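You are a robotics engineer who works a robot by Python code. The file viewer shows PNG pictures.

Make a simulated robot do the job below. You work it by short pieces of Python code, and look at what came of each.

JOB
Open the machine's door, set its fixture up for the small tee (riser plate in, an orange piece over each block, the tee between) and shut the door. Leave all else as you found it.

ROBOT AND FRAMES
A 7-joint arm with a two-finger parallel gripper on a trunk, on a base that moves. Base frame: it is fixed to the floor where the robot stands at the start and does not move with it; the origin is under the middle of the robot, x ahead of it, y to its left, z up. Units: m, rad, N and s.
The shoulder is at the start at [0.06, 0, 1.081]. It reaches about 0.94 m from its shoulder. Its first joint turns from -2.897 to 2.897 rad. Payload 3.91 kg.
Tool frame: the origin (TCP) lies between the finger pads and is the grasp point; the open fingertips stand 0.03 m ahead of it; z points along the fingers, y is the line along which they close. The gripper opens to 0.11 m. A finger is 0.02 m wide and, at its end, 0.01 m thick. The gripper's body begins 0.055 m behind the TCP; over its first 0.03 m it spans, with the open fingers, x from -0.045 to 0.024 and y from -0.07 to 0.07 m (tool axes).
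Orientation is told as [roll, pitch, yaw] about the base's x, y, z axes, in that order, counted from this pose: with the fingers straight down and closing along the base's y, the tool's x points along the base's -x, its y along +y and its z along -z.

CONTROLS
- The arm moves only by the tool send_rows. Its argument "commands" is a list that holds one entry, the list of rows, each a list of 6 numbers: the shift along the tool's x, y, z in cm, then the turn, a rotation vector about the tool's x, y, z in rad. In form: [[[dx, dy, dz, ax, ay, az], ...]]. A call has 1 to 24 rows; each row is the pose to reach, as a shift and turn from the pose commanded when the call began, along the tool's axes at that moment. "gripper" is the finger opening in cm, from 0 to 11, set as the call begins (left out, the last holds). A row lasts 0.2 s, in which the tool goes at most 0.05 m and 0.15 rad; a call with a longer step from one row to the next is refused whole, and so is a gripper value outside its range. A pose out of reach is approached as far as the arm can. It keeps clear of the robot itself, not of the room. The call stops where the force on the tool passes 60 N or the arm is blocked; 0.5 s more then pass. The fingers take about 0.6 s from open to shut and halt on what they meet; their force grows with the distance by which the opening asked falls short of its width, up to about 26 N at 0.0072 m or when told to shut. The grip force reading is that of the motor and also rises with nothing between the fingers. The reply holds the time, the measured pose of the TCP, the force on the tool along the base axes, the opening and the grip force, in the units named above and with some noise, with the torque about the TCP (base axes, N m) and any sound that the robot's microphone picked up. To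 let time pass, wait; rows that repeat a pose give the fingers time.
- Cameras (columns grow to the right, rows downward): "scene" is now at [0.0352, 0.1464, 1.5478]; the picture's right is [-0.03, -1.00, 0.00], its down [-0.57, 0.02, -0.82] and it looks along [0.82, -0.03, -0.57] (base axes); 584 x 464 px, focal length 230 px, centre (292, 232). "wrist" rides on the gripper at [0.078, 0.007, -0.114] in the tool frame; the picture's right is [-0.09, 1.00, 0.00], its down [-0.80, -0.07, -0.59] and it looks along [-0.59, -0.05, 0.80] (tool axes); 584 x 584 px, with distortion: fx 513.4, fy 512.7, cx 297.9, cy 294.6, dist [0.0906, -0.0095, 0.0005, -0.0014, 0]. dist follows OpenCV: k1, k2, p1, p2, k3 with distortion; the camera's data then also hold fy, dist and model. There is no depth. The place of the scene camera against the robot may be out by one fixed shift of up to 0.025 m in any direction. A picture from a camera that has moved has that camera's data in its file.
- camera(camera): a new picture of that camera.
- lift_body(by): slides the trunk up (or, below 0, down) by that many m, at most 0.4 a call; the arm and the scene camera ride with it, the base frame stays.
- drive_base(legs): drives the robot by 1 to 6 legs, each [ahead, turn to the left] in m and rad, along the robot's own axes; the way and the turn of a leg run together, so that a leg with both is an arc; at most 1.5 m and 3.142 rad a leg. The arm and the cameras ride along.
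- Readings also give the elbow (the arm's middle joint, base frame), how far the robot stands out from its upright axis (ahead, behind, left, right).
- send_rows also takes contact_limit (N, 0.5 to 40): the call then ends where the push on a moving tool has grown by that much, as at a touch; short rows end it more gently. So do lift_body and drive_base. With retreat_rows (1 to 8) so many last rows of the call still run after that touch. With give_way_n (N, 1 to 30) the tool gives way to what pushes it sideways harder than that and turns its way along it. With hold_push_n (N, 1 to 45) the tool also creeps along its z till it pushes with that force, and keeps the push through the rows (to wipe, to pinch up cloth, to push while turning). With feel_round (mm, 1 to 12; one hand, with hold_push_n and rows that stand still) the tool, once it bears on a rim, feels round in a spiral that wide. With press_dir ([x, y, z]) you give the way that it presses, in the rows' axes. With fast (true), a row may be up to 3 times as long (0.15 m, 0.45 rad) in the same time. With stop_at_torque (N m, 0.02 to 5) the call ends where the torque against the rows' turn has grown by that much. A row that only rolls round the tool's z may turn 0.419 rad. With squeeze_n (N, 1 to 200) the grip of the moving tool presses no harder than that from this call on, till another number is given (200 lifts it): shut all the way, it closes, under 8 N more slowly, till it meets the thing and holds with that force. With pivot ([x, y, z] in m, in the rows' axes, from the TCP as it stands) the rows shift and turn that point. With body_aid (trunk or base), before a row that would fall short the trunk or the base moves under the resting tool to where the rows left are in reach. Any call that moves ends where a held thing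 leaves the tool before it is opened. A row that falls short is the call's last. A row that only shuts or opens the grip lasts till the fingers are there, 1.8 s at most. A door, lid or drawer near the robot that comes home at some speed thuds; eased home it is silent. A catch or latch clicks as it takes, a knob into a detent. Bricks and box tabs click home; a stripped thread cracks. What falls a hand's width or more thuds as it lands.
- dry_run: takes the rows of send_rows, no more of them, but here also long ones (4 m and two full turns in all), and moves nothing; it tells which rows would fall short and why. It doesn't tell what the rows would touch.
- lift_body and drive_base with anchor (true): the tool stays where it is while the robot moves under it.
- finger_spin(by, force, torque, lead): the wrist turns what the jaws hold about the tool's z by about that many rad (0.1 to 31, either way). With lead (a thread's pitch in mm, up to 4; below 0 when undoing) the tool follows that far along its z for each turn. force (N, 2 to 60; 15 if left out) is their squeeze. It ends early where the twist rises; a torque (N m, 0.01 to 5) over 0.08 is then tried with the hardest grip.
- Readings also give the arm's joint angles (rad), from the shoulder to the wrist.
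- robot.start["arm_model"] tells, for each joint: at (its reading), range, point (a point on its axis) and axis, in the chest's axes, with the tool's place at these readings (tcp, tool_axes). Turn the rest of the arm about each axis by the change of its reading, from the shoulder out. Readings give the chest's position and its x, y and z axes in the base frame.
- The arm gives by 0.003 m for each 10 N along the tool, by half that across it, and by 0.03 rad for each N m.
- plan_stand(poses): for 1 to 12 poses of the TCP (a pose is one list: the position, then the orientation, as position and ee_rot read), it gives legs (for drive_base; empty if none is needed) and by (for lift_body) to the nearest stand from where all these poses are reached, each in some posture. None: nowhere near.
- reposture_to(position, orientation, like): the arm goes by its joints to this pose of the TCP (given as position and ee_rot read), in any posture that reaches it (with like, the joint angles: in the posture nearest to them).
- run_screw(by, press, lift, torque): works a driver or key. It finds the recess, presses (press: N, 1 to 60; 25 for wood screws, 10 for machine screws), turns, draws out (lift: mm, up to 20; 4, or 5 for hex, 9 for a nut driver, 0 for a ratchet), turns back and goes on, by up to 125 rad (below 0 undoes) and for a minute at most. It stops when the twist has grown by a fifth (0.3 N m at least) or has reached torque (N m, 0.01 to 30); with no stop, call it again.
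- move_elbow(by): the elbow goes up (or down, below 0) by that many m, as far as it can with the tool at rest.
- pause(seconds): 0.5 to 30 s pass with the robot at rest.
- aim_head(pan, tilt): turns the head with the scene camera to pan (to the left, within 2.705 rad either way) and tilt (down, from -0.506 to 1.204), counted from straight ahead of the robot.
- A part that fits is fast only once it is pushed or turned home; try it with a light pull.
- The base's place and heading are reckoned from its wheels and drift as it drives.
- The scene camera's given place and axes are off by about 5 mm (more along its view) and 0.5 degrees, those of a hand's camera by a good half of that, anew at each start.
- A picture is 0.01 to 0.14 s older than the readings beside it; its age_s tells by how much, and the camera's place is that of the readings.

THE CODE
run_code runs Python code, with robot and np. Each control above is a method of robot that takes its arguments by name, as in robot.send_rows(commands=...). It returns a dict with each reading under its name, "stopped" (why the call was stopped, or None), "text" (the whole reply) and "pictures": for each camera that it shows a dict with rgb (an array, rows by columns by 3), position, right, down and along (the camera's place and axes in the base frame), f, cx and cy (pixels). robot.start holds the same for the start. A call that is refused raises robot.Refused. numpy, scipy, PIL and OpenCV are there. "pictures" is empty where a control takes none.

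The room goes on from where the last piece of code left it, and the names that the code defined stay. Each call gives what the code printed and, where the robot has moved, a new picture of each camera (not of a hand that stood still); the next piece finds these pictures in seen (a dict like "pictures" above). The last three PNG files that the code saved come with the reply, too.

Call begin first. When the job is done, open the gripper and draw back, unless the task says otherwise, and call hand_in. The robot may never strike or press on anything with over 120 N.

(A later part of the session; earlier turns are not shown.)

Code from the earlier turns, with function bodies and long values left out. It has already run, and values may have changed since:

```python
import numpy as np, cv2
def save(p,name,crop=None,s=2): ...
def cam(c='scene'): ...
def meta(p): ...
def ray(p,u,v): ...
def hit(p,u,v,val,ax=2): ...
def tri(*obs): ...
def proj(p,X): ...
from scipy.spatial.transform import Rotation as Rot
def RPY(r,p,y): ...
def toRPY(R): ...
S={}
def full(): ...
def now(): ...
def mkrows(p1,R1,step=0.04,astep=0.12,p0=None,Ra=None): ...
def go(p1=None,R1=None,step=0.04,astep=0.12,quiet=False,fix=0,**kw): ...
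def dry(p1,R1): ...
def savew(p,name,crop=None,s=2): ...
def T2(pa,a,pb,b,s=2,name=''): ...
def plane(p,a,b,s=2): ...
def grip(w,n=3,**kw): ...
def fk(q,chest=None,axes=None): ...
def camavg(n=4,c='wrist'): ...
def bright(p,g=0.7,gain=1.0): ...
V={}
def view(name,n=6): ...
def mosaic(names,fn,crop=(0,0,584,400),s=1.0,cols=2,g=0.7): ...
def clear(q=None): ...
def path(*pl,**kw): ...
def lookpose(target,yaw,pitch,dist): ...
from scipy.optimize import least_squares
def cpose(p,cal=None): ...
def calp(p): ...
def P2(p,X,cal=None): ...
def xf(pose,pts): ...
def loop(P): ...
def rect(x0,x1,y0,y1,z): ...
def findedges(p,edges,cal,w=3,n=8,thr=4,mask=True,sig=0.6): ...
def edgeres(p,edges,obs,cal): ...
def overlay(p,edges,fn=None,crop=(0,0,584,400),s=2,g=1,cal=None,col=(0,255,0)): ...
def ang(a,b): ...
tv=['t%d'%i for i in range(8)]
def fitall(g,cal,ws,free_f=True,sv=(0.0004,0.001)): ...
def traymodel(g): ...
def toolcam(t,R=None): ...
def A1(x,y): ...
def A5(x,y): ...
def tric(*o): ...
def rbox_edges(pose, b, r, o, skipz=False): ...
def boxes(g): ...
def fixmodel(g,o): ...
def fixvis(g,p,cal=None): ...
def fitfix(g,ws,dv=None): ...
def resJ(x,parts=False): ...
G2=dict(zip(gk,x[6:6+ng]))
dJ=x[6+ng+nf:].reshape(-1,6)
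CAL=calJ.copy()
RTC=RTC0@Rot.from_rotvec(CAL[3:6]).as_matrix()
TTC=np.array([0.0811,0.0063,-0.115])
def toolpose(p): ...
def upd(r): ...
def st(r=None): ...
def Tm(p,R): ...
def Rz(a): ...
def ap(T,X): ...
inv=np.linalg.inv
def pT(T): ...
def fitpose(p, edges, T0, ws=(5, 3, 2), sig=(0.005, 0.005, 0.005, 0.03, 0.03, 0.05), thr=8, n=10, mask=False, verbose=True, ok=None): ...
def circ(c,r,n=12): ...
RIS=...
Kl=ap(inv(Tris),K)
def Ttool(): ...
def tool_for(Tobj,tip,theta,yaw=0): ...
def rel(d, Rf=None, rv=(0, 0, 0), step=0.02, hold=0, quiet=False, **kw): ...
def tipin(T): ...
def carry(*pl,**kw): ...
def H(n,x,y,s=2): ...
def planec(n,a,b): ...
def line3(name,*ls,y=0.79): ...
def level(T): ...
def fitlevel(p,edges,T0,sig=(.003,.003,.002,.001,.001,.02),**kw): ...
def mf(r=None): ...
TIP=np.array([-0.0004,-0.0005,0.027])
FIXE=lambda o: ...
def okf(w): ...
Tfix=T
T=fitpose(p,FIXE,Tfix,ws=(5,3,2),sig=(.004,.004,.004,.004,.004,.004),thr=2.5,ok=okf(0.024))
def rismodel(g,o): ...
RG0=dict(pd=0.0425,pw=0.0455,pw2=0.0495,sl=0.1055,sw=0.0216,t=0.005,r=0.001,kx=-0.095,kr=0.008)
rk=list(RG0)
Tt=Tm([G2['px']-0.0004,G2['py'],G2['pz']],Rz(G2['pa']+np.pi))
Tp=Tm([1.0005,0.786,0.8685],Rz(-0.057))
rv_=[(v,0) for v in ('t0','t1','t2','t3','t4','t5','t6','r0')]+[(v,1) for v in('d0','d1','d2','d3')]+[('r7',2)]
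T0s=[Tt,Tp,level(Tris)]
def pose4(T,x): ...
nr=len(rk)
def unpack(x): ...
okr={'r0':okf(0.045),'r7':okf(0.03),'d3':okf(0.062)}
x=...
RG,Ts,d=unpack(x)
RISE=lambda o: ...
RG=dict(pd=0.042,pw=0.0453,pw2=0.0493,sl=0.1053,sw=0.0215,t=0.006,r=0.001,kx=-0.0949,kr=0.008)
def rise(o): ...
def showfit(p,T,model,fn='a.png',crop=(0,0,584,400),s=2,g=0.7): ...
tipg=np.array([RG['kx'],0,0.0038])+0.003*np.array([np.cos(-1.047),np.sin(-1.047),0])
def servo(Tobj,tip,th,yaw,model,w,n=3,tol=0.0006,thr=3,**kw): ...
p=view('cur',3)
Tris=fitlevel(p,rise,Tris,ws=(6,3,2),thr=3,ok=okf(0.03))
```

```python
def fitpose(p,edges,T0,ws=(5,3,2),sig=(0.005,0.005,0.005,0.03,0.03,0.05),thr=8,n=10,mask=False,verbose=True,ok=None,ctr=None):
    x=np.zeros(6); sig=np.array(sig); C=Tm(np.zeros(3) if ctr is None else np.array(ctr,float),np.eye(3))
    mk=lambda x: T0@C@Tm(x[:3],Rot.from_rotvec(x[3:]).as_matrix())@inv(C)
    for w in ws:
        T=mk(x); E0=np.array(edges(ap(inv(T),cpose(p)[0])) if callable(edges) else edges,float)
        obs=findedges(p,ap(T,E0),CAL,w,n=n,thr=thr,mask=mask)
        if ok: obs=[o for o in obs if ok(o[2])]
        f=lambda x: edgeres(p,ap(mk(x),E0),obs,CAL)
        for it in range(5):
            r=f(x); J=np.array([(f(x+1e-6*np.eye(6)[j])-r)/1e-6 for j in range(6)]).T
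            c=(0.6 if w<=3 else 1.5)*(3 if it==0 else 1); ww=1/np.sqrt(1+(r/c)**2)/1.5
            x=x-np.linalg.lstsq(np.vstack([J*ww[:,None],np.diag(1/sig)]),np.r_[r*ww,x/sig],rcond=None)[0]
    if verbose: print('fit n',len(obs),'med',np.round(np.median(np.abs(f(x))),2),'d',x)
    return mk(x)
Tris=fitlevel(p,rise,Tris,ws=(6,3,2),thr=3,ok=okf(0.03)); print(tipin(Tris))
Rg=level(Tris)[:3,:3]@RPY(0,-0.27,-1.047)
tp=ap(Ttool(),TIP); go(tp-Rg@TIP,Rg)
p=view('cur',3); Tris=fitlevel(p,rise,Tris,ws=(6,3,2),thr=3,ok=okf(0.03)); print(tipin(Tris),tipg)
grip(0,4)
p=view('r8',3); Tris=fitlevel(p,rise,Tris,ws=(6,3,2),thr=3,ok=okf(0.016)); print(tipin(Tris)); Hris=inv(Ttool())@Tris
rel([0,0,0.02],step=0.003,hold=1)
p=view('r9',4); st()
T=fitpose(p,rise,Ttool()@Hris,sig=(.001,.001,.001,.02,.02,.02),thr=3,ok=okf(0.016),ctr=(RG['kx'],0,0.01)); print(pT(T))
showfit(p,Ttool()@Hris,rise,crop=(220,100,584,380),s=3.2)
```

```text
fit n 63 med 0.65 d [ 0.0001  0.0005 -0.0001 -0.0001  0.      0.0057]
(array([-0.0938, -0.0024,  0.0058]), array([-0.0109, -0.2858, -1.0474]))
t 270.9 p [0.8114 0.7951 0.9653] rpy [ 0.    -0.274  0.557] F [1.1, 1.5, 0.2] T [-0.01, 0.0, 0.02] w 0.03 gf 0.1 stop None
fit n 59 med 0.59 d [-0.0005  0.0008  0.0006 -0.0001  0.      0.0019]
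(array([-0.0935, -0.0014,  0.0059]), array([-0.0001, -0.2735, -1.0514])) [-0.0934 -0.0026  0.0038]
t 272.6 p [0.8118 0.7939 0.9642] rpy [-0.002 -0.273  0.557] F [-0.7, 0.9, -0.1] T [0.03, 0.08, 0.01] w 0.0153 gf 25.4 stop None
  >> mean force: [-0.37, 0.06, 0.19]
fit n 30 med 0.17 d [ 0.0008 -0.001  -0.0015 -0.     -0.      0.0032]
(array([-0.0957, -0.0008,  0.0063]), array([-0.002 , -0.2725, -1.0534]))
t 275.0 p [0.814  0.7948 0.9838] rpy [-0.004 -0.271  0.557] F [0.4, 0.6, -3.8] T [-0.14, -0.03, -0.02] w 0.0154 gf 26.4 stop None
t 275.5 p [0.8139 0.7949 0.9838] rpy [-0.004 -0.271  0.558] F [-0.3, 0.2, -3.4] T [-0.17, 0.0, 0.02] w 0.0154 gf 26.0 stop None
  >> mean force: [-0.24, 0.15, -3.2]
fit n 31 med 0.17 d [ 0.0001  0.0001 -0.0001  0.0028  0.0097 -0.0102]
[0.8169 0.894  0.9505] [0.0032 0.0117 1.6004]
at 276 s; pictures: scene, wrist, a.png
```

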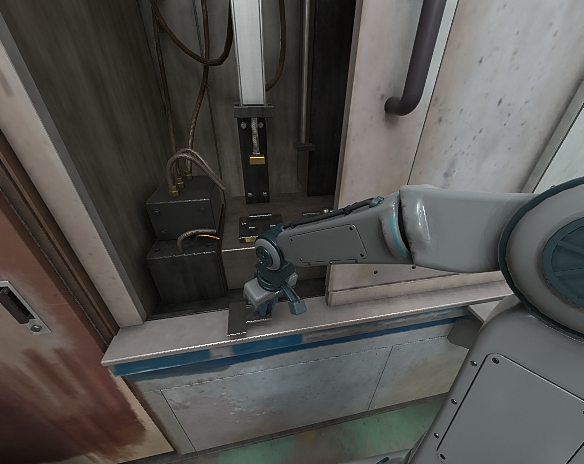

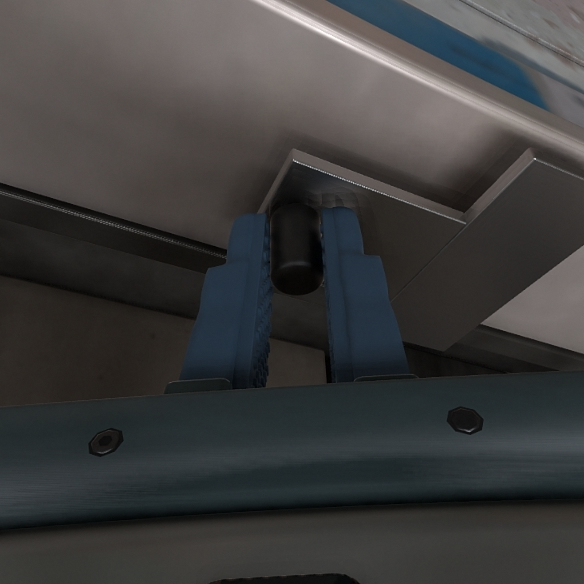

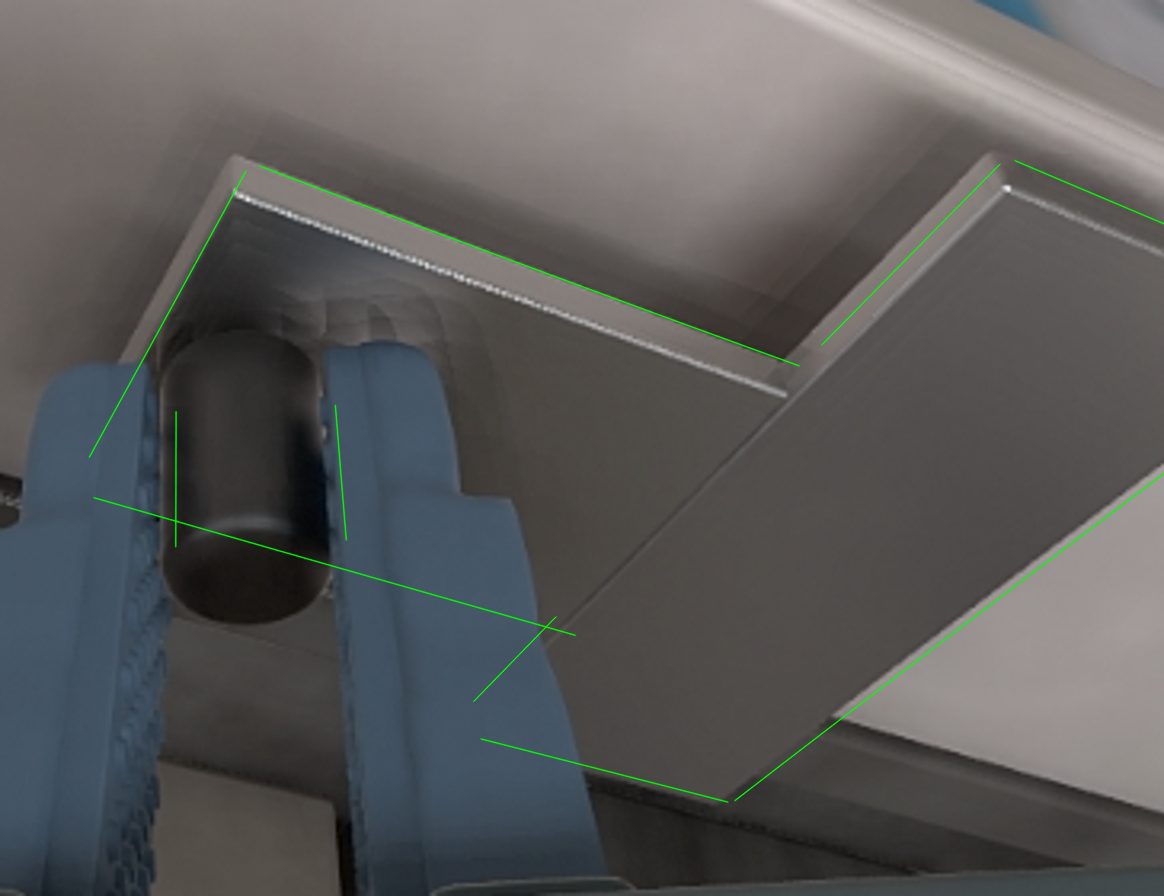

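```python
def Z(x,y,crop,s): return np.array([crop[0]+(x+.5)/s-.5,crop[1]+(y+.5)/s-.5])
g=RG; cr=(220,100)
corr=[((235,192),(-g['sl']+.0005,g['sw']-.0003,-.0003)),((234,156),(-g['sl']+.0003,g['sw']-.0003,-g['t']+.0005)),((787,396),(-g['pd'],g['sw']-.0003,-.0003)),((1007,188),(-g['pd']+.0005,g['pw2']-.0005,-.0003)),((995,151),(-g['pd']+.0003,g['pw2']-.0003,-g['t']+.0005)),((722,803),(-.0004,-g['pw']+.0004,-.0002))]
def pnp(p,corr,T0,cr,s,sig=(.003,.003,.003,.01,.01,.02),ctr=(0,0,0)):
    C=Tm(np.array(ctr,float),np.eye(3)); mk=lambda x: T0@C@Tm(x[:3],Rot.from_rotvec(x[3:]).as_matrix())@inv(C)
    U=np.array([Z(*u,cr,s) for u,X in corr]); X=np.array([X for u,X in corr])
    r=least_squares(lambda x: np.r_[(P2(p,ap(mk(x),X))-U).ravel()/0.6,x/np.array(sig)],np.zeros(6),x_scale=1e-3); print('pnp',r.x,np.round(r.fun[:-6]*0.6,1)); return mk(r.x)
p=V['r9']; Tt9=Tm(p['tp'],p['tR'])
T=pnp(p,corr,Tt9@Hris,cr,3.2,ctr=(g['kx'],0,0.01)); T=fitpose(p,rise,T,ws=(1.5,1.5),sig=(.001,.001,.001,.005,.005,.005),thr=3,ok=okf(0.016),ctr=(g['kx'],0,0.01)); print(pT(T)); Hris=inv(Tt9)@T; print(ap(inv(Hris),TIP))
def shift(pa,pb,u,v,h=12):
    a=np.asarray(pa['rgb'],np.float32).mean(2); b=np.asarray(pb['rgb'],np.float32).mean(2)
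    u,v=int(u),int(v); m=10; res=cv2.matchTemplate(b[v-h-m:v+h+m,u-h-m:u+h+m],a[v-h:v+h,u-h:u+h],cv2.TM_CCOEFF_NORMED); j,i=np.unravel_index(res.argmax(),res.shape)
    sub=lambda l,c,r: 0.5*(l-r)/(l-2*c+r+1e-9)
    if 0<i<2*m and 0<j<2*m: return np.round([i-m+sub(*res[j,i-1:i+2]),j-m+sub(*res[j-1:j+2,i]),res.max()],2)
    return np.array([i-m,j-m,res.max()])
def rslip(p=None):
    p=p or S['w']; return shift(V['r9'],p,536,162,6),shift(V['r9'],p,463,222,7),shift(V['r9'],p,296,162,6)
print('r8',rslip(V['r8']))
upd(robot.pause(seconds=4)); print('after 4 s',rslip(view('cur',3))); st()
showfit(V['r9'],T,rise,crop=(220,100,584,380),s=3.2)
```

```text
pnp [-0.002   0.0001 -0.0001 -0.0037 -0.0039 -0.0001] [ 0.1 -0.1 -0.6 -0.2  2.5  0.1  0.1  0.4 -1.5  0.1 -0.4 -0.3]
fit n 38 med 0.14 d [-0.0002  0.      0.     -0.0001 -0.0014 -0.0003]
[0.8161 0.8919 0.9519] [-0.0033 -0.0034  1.6102]
[-0.0936 -0.0009  0.0063]
r8 (array([ 0.07, -0.08,  0.98]), array([ 0.  , -0.  ,  0.95]), array([-0.05,  0.05,  0.93]))
after 4 s (array([ 0.01, -0.02,  1.  ]), array([-0.01, -0.01,  1.  ]), array([ 0.01, -0.  ,  0.99]))
t 280.0 p [0.8139 0.7949 0.9837] rpy [-0.004 -0.271  0.558] F [0.4, -0.2, -2.9] T [-0.14, 0.05, 0.02] w 0.0154 gf 25.9 stop None
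  >> mean force: [-0.19, 0.19, -2.67]
at 280 s; pictures: scene, wrist, a.png
```

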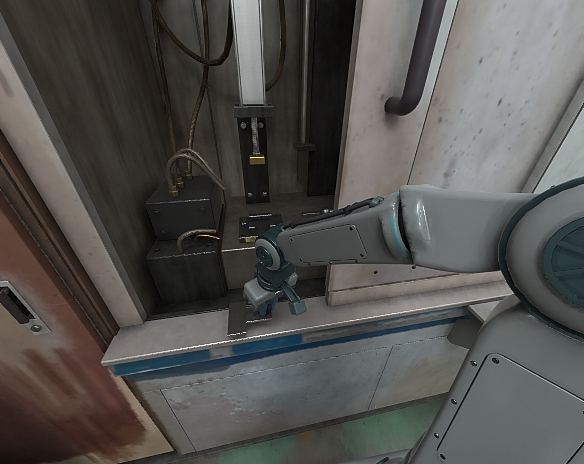

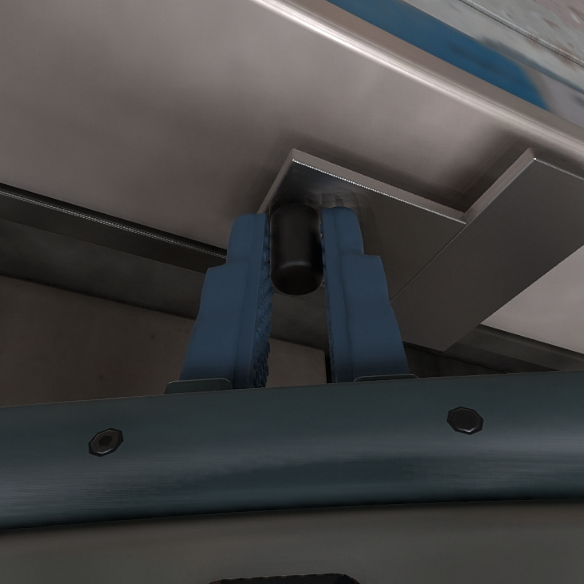

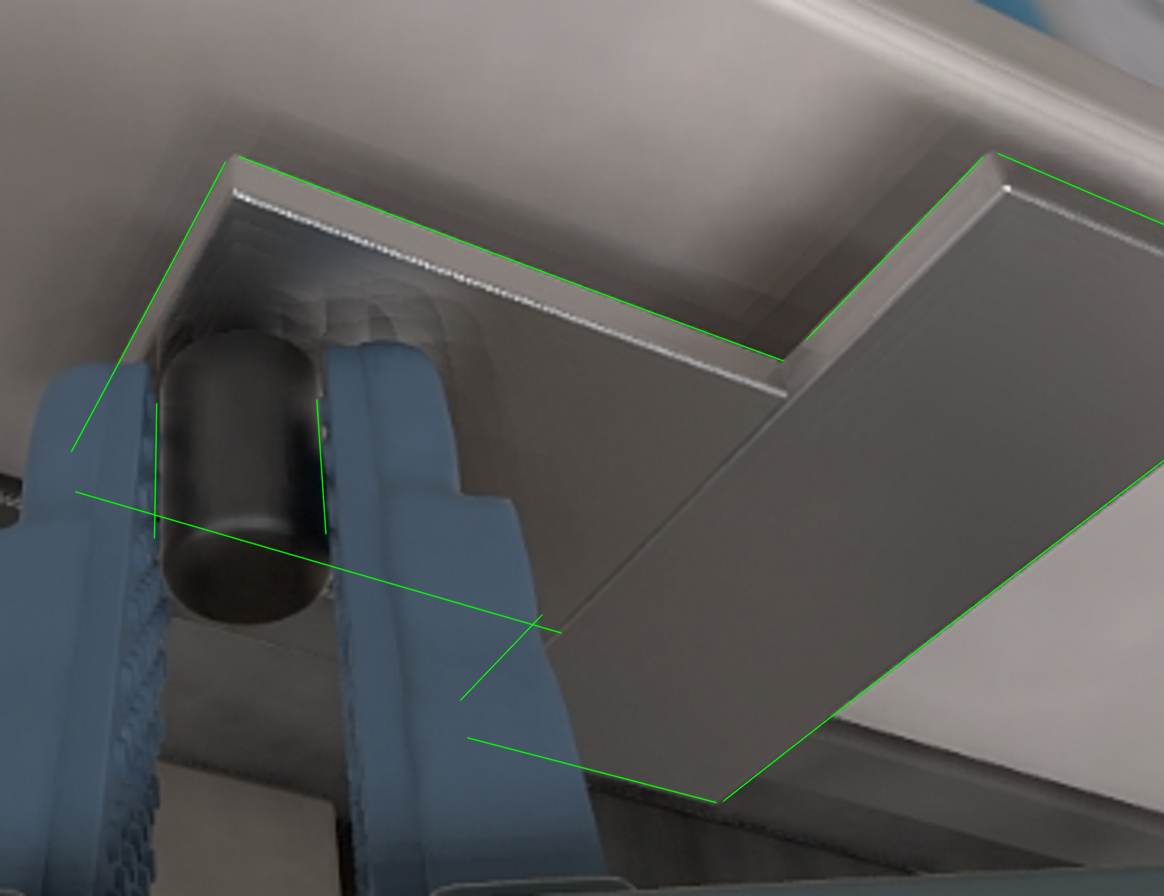

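```python
def place_pose(Tobj,H): 
    T=Tobj@inv(H); return T[:3,3],T[:3,:3]
def rgoal(z,dx=0,dy=0,da=0): return Tfix@Tm([0.1062+dx,dy,z+0.006],Rz(da))
Tfix=level(Tfix); Tfix[:3,:3]=Rz(0.033)
def stage(p,R,**kw):
    path((p,R),step=0.012,astep=0.05,**kw); s_=rslip(); print('   slip',s_,S['r']['ft_torque'])
    if min(np.hypot(*s_[0][:2]),np.hypot(*s_[1][:2]))>2: raise RuntimeError('slip')
Rc_=S['R'].copy()
stage([0.83,0.795,1.05],Rc_)
stage([0.85,0.795,1.115],RPY(0,-0.27,0.1))
pz,Rz_=place_pose(rgoal(0.035),Hris); print(pz,toRPY(Rz_))
stage([0.87,0.797,1.12],Rz_)
stage([0.96,0.798,1.12],Rz_)
stage(pz,Rz_,contact_limit=5)
def okris(Hobj):
    q=toolcam(TTC,RTC); m=np.zeros((584,584),np.uint8); g=RG
    for b in ((-g['pd'],0,-g['pw'],g['pw2']),(-g['sl'],-g['pd'],-g['sw'],g['sw'])):
        P=ap(Hobj,[[x,y,z] for x in b[:2] for y in b[2:] for z in(0,-0.006)]); cv2.fillConvexPoly(m,cv2.convexHull(np.round(P2(q,P,np.zeros(6))).astype(np.int32)),1)
    m=cv2.dilate(m,np.ones((11,11),np.uint8)); f=okf(0.016)
    return lambda u: f(u) and not m[int(np.clip(u[1],0,583)),int(np.clip(u[0],0,583))]
p=view('cur',6); Tf=fitpose(p,FIXE,Tfix,ws=(8,5,3,2),sig=(.003,.003,.003,.002,.002,.004),thr=2.5,ok=okris(Hris),ctr=(0.05,0,0)); print(pT(Tf),'riser in fixture',pT(inv(Tf)@Ttool()@Hris))
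showfit(p,[Tf,Ttool()@Hris],[FIXE,rise],crop=(184,0,584,380),s=2.8,g=0.55)
```

```text
[0.8292 0.7954 1.0492] [-0.002 -0.27   0.557] q [1.321, 0.305, 1.881, 2.026, -0.351, 0.96, 0.14] el [0.5114, 0.5632, 1.3246] F [-0.3, 0.9, -3.2] w 0.0154 {'door': 0.07, 'handle': 0.111, 'pad': 0.259, 'brk': 0.261}
   slip (array([ 0.04, -0.03,  0.98]), array([-0.03,  0.  ,  0.97]), array([-0.  ,  0.05,  0.94])) [-0.12, -0.01, 0.0]
[0.849  0.7948 1.1163] [ 0.001 -0.266  0.108] q [1.419, 0.15, 1.925, 1.812, -0.262, 1.143, 0.463] el [0.4898, 0.6161, 1.338] F [0.5, 0.9, -3.1] w 0.0154 {'door': 0.087, 'handle': 0.12, 'pad': 0.227, 'brk': 0.228}
   slip (array([-0.13, -0.01,  0.78]), array([-0.06, -0.19,  0.61]), array([0.06, 0.07, 0.88])) [-0.16, 0.07, -0.02]
[1.0422 0.7989 1.1184] [-0.0048 -0.2666 -1.0192]
[0.8699 0.7972 1.1196] [-0.002 -0.264 -1.018] q [1.648, -0.321, 1.82, 1.606, 0.063, 1.361, 1.208] el [0.4957, 0.7804, 1.3184] F [-0.9, 0.2, -2.9] w 0.0154 {'door': 0.12, 'handle': 0.199, 'pad': 0.194, 'brk': 0.181}
   slip (array([-0.74,  0.21,  0.77]), array([-8.81, -5.99,  0.57]), array([10.    , -9.    ,  0.4319])) [0.01, 0.16, -0.02]
[0.9632 0.799  1.1199] [-0.003 -0.267 -1.028] q [2.07, -0.565, 1.991, 1.292, 0.281, 1.457, 1.035] el [0.5836, 0.8281, 1.2801] F [0.1, 0.3, -3.8] w 0.0154 {'door': 0.139, 'handle': 0.215, 'pad': 0.105, 'brk': 0.095}
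   slip (array([-0.74,  0.37,  0.69]), array([-8.15, -4.31,  0.44]), array([10.    , -9.    ,  0.7846])) [0.01, 0.17, 0.0]
[1.041  0.7983 1.1196] [-0.006 -0.269 -1.016] q [2.382, -0.764, 2.103, 0.894, 0.421, 1.611, 0.998] el [0.6728, 0.8215, 1.2239] F [-0.5, -0.4, -3.3] w 0.0154 {'door': 0.135, 'handle': 0.218, 'pad': 0.027, 'brk': 0.026}
   slip (array([-0.71,  0.37,  0.67]), array([7.4 , 8.05, 0.34]), array([ 4.    , 10.    ,  0.6776])) [-0.03, 0.12, -0.01]
fit n 127 med 0.15 d [ 0.0004  0.0002  0.0009 -0.0001  0.0001 -0.0004]
[1.0334 0.7928 1.046 ] [-0.0001  0.0001  0.0326] riser in fixture [ 0.1049 -0.0005  0.0416] [-0.0022 -0.0006  0.0013]
at 296 s; pictures: scene, wrist, a.png
```

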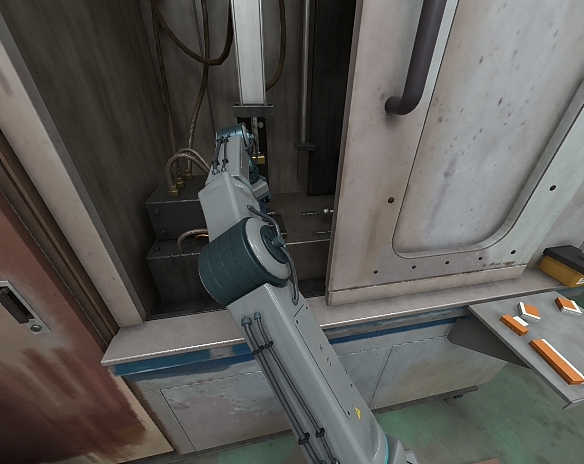

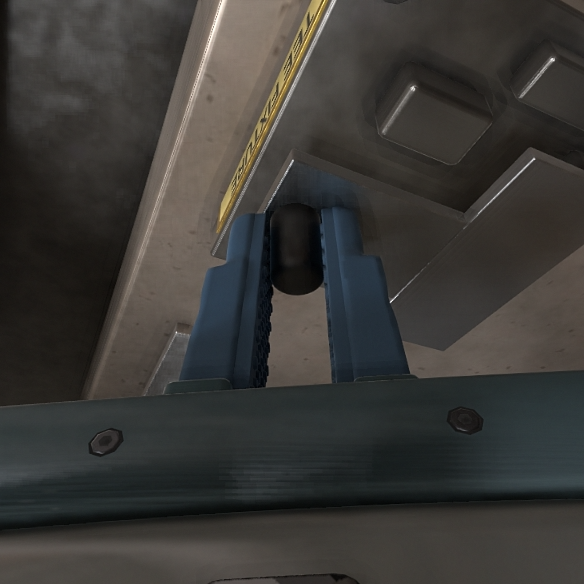

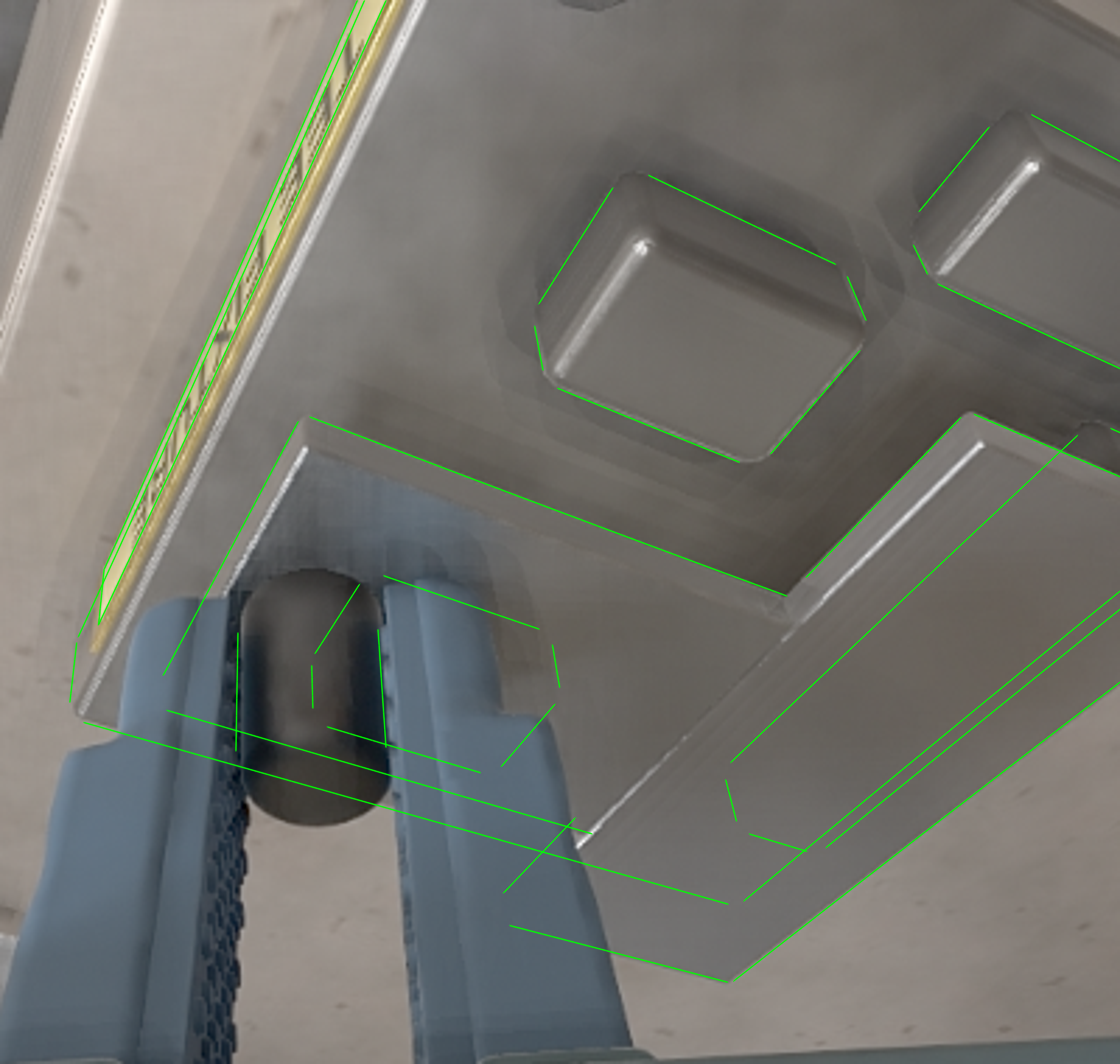

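```python
def measfix(okfn,n=3,verbose=False,ws=(5,3,2)):
    global Tfix
    p=view('cur',n); T0=Tfix.copy(); T0[:3,:3]=Rz(0.033)
    Tfix=fitpose(p,FIXE,T0,ws=ws,sig=(.003,.003,.003,.002,.002,.004),thr=2.5,ok=okfn,ctr=(0.05,0,0),verbose=verbose); return p
def cur(Hobj): return inv(Tfix)@Ttool()@Hobj
def servo2(goal,Hobj,okfn,n=3,tol=0.0004,rot=True,step=0.004,**kw):
    for k in range(n):
        Tg=Tfix@goal@inv(Hobj)
        if not rot: 
            d=(Tfix@goal)[:3,3]-(Ttool()@Hobj)[:3,3]; Tg=Tm(S['p']+d,S['R'])
        r=go(Tg[:3,3],Tg[:3,:3],quiet=True,step=step,**kw)
        measfix(okfn); e=inv(goal)@cur(Hobj); print('servo err',pT(e),'F',mf(),r['stopped'])
        if r['stopped'] or (np.linalg.norm(e[:2,3])<tol and abs(e[2,3])<0.001): break
Tfix=Tf; okR=okris(Hris)
gR=lambda z,dx=0,dy=0,da=0: Tm([0.1062+dx,dy,z+0.006],Rz(da))
servo2(gR(0.0195),Hris,okR,contact_limit=4)
showfit(V['cur'],[Tfix,Ttool()@Hris],[FIXE,rise],crop=(244,20,584,380),s=3.2,g=0.55); save(bright(V['cur'],0.5,1.2),'b.png',(244,20,584,380),3.2)
```

```text
servo err [0.0005 0.0003 0.0009] [-0.0029 -0.0017  0.001 ] F [-0.04  0.12 -3.04] None
servo err [-0.0003 -0.0001 -0.0005] [0.007  0.0025 0.0019] F [ 0.23  0.35 -3.05] None
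at 299 s; pictures: scene, wrist, a.png, b.png
```

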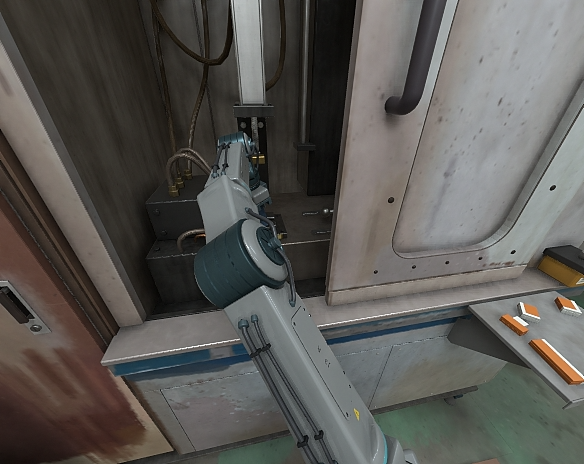

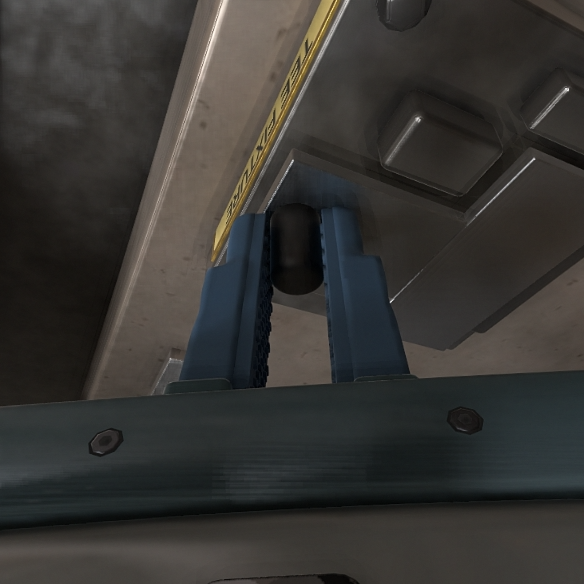

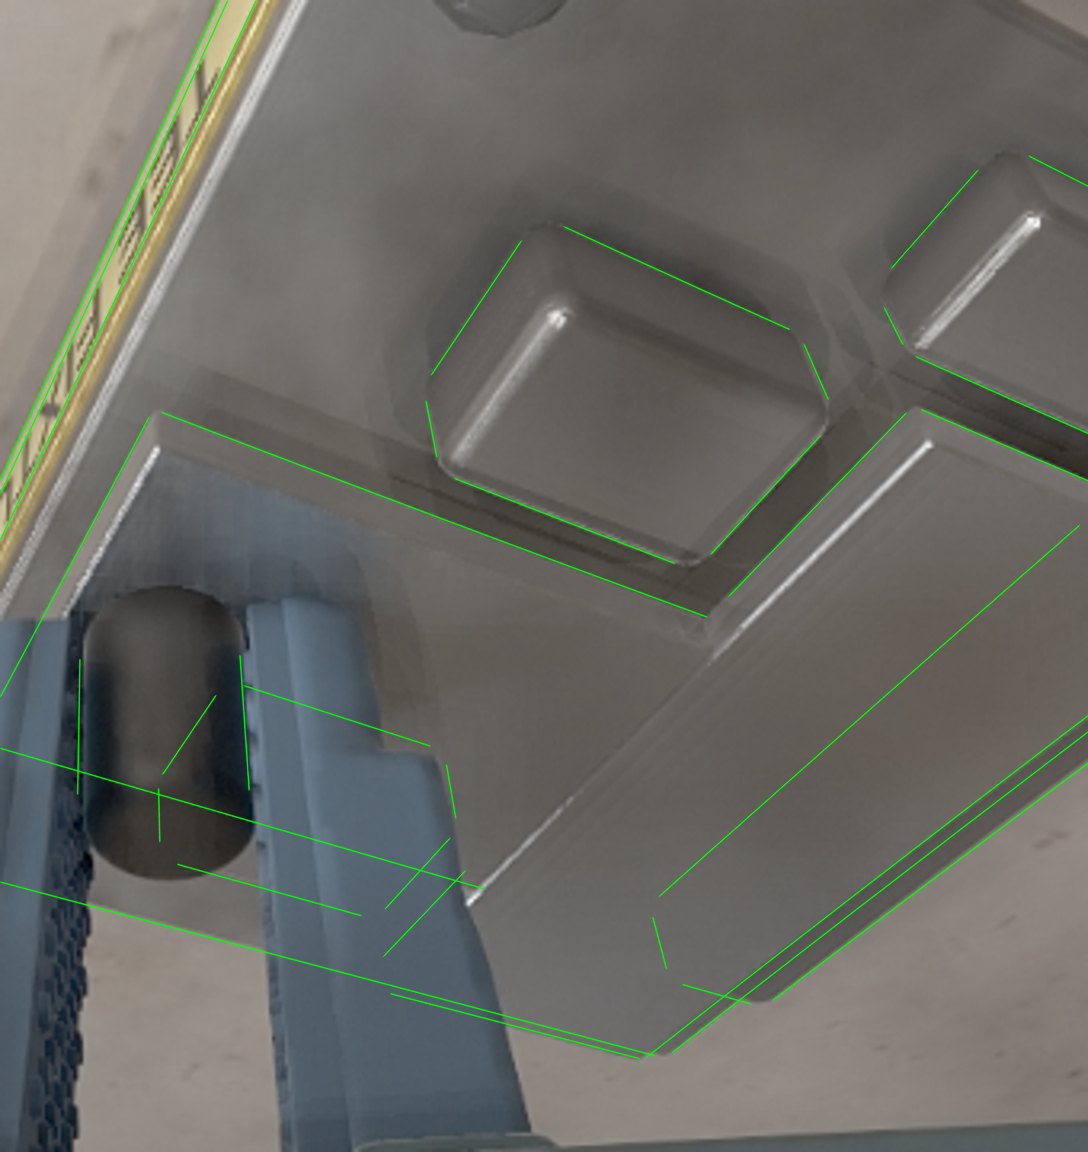

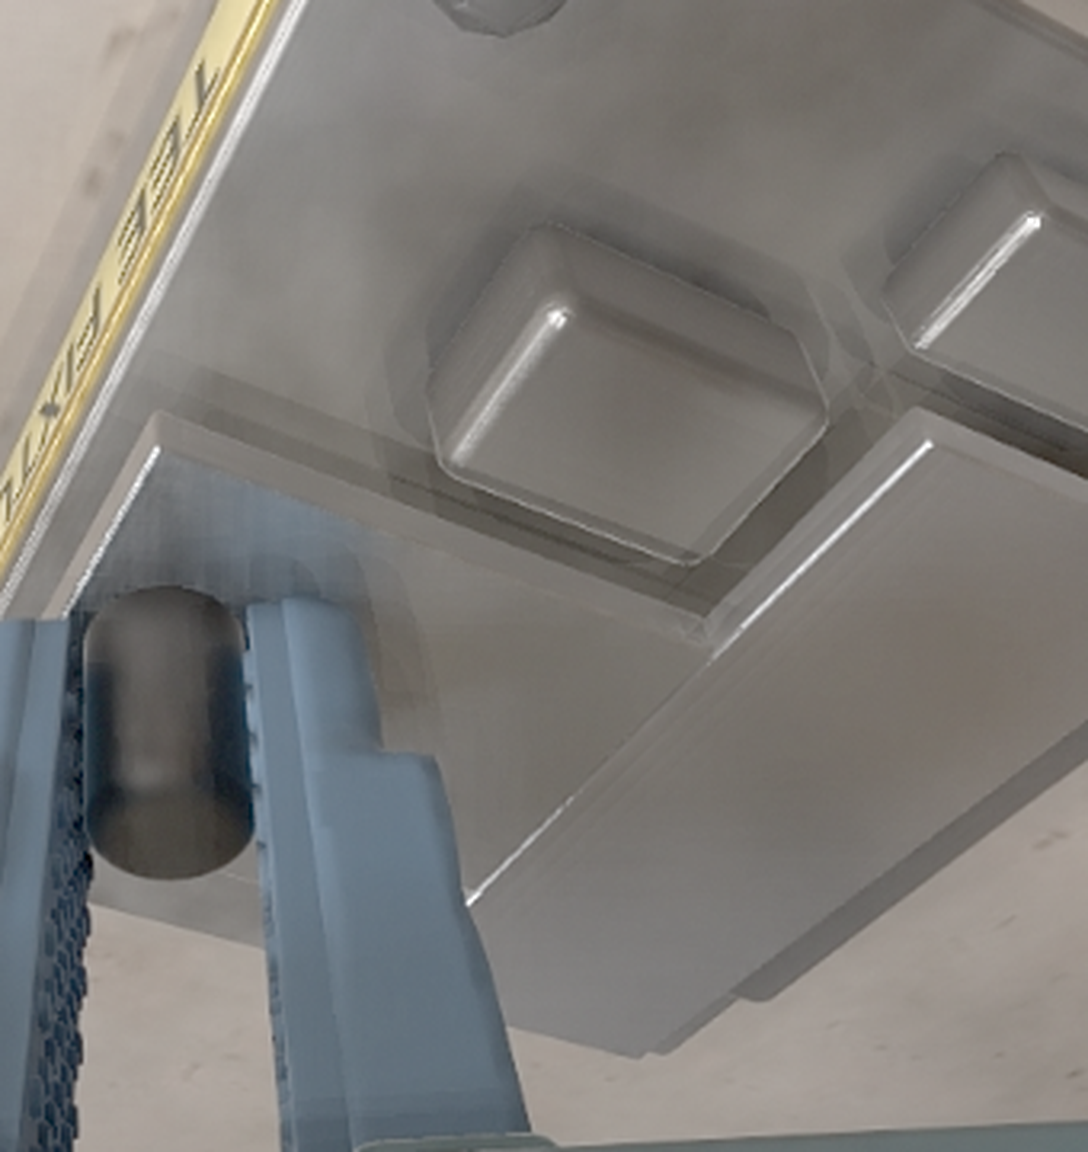

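```python
def descend(goalf,Hobj,okfn,zend,dz=0.0015,f0=-3.0,df=1.2,nmax=16,gain=0.7):
    for k in range(nmax):
        c=cur(Hobj); g=goalf(0); e=(inv(g)@c)[:3,3]
        if e[2]<=zend: break
        r=rel([-gain*e[0],-gain*e[1],-dz],Rf=level(Tfix)[:3,:3],hold=3,quiet=True)
        F=mf(); p=view('cur',2) if False else None
        measfix(okfn,2); F=(F+mf())/2; print(pT(inv(g)@cur(Hobj)),'F',F,'T',S['r']['ft_torque'])
        if F[2]-f0>df or np.hypot(*F[:2])>2.0: print('contact'); return True
    return False
descend(gR,Hris,okR,-0.003)
print(rslip())
showfit(V['cur'],[Tfix,Ttool()@Hris],[FIXE,rise],crop=(244,20,584,380),s=3.2,g=0.55); save(bright(V['cur'],0.5,1.2),'b.png',(244,20,584,380),3.2)
```

```text
[-0.0005  0.0002  0.0177] [0.0068 0.003  0.0014] F [-0.1   -0.265 -3.04 ] T [0.03, 0.14, -0.03]
[-0.0004  0.0004  0.0166] [0.0065 0.003  0.0018] F [-0.01   0.285 -2.985] T [0.01, 0.14, 0.03]
[ 0.0001 -0.003   0.0136] [0.0072 0.0022 0.    ] F [-0.185  0.065 -3.16 ] T [0.0, 0.16, 0.0]
[-0.0007 -0.0013  0.0109] [0.0074 0.0031 0.0015] F [ 0.07  -0.035 -3.27 ] T [0.03, 0.17, 0.04]
[0.0012 0.0025 0.0122] [0.0054 0.0009 0.001 ] F [ 0.115  0.    -2.475] T [0.0, 0.1, 0.0]
[0.0007 0.0013 0.0127] [ 0.0021 -0.0066  0.0025] F [0.135 0.83  0.905] T [-0.15, -0.15, 0.05]
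contact
(array([-1.11,  0.65,  0.66]), array([-4.05, -1.96,  0.25]), array([ 4.    , 10.    ,  0.6088]))
at 307 s; pictures: scene, wrist, a.png, b.png
```

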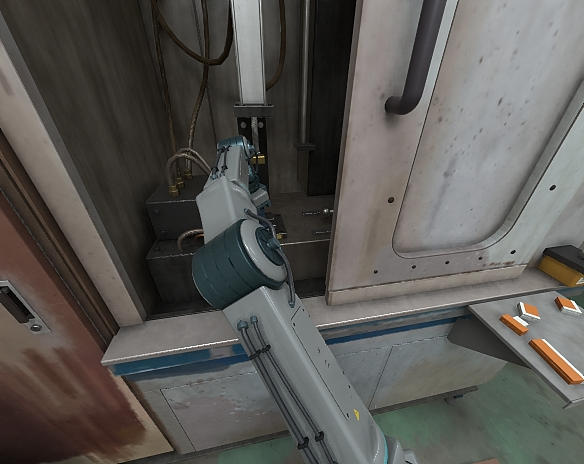

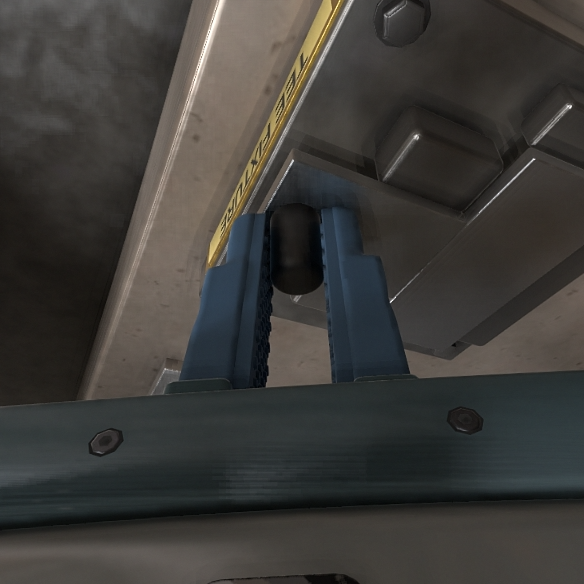

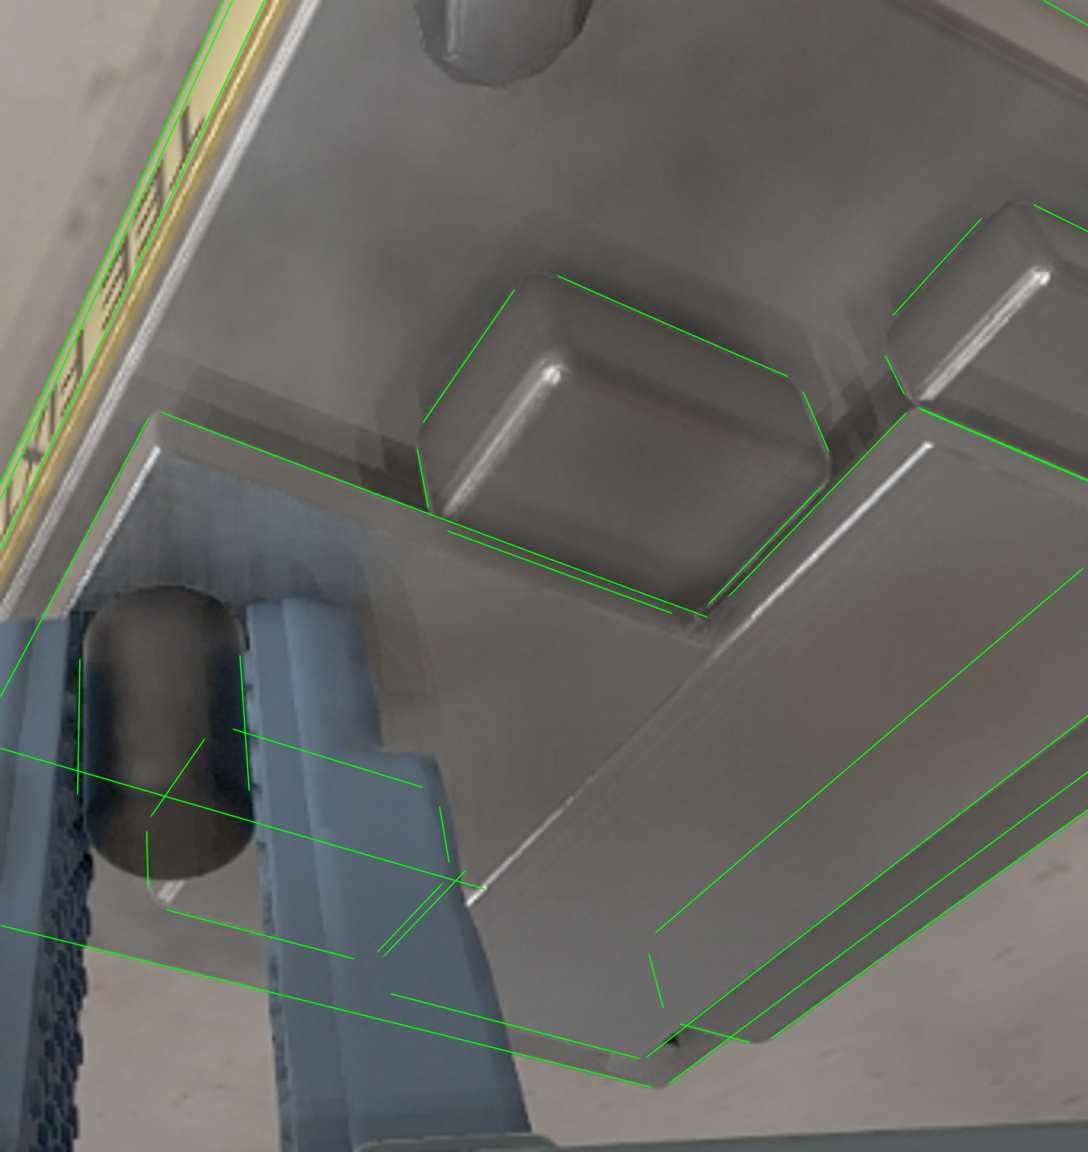

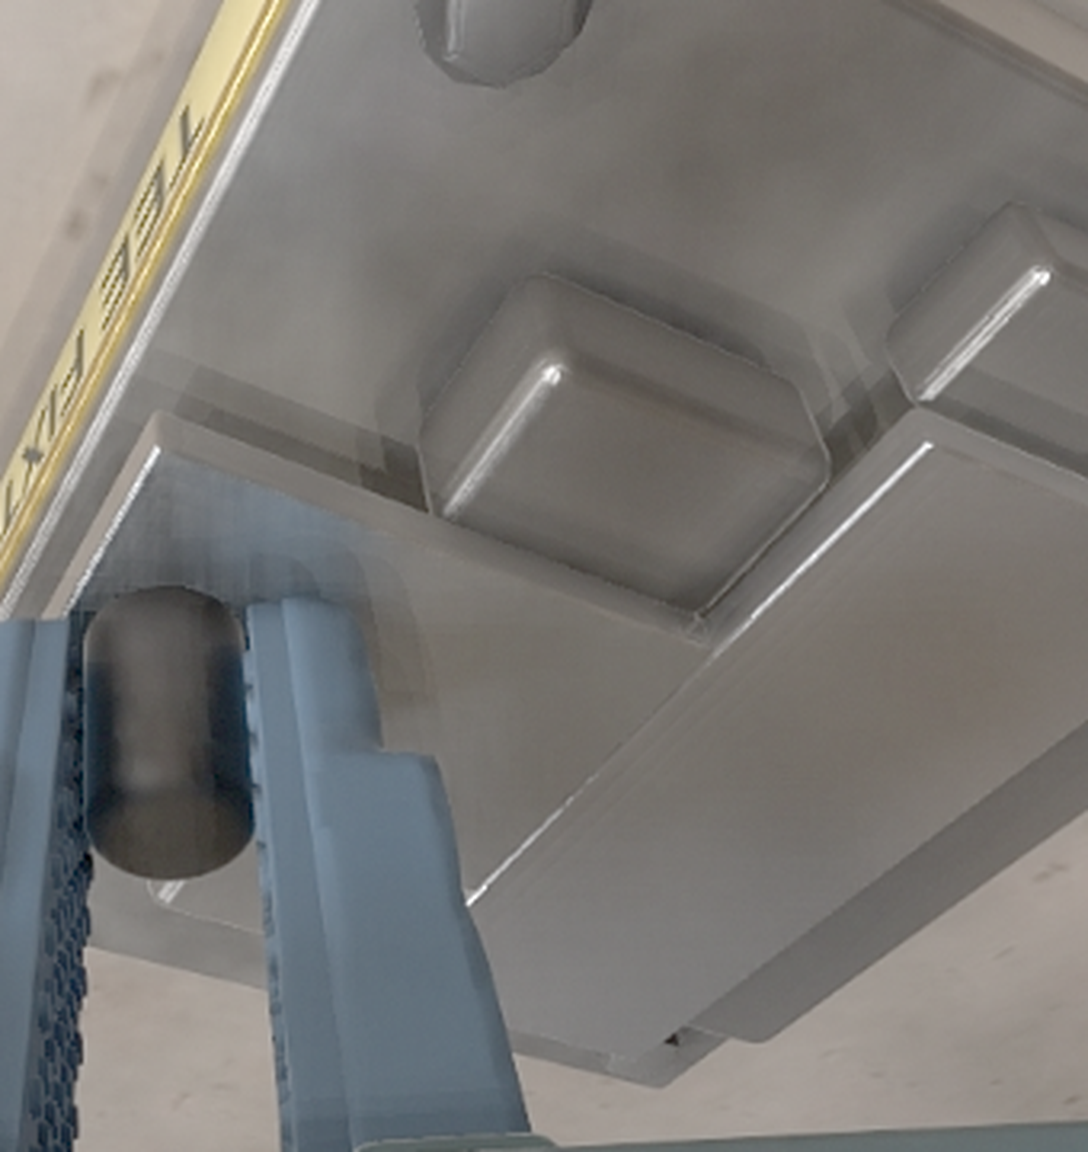

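```python
def ft(n=8):
    F=[];T=[];M=[]
    for i in range(n):
        r=robot.pause(seconds=0.5); F.append(mf(r)); T.append(r['ft_torque'])
    upd(r); return np.mean(F,0),np.mean(T,0)
F1_,T1_=ft(); print(F1_,T1_)
measfix(okR,4,True); print(pT(inv(gR(0))@cur(Hris)))
V['k1']=V['cur']; tcpF=ap(inv(Tfix),S['p']); print('tcp in F',tcpF)
rel([0,0,0.006],step=0.002,hold=1)
F0_,T0_=ft(6); print(F0_,T0_)
dF=Rz(-0.033)@(F1_-F0_); dT=Rz(-0.033)@(T1_-T0_); rz=0.015-tcpF[2]
print('dF',dF,'contact at',tcpF[0]+(rz*dF[0]-dT[1])/dF[2],tcpF[1]+(dT[0]+rz*dF[1])/dF[2])
measfix(okR,4,True); print(pT(inv(gR(0))@cur(Hris)))
save(bright(V['k1'],0.5,1.2),'b.png',(340,110,584,380),4.4)
```

```text
[0.4625 1.     1.29  ] [-0.1588 -0.1225  0.0725]
fit n 95 med 0.24 d [-0.0002  0.0001  0.0001 -0.0003 -0.0005  0.0015]
[0.0008 0.0012 0.0125] [ 0.0022 -0.006   0.0023]
tcp in F [0.01   0.0068 0.0502]
t 313.1 p [1.0429 0.7988 1.0996] rpy [-0.002 -0.258 -1.02 ] F [1.0, 0.8, -3.5] T [0.0, 0.17, 0.0] w 0.0154 gf 26.3 stop None
[ 0.0033  0.0717 -3.065 ] [0.0267 0.15   0.0067]
dF [0.4895 0.9127 4.355 ] contact at 0.06720782882363643 -0.045211429404870634
fit n 99 med 0.3 d [-0.0007 -0.0003  0.0014  0.0003 -0.0001 -0.0002]
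[0.0005 0.0005 0.0156] [0.0077 0.0022 0.0002]
at 317 s; pictures: scene, wrist, b.png
```

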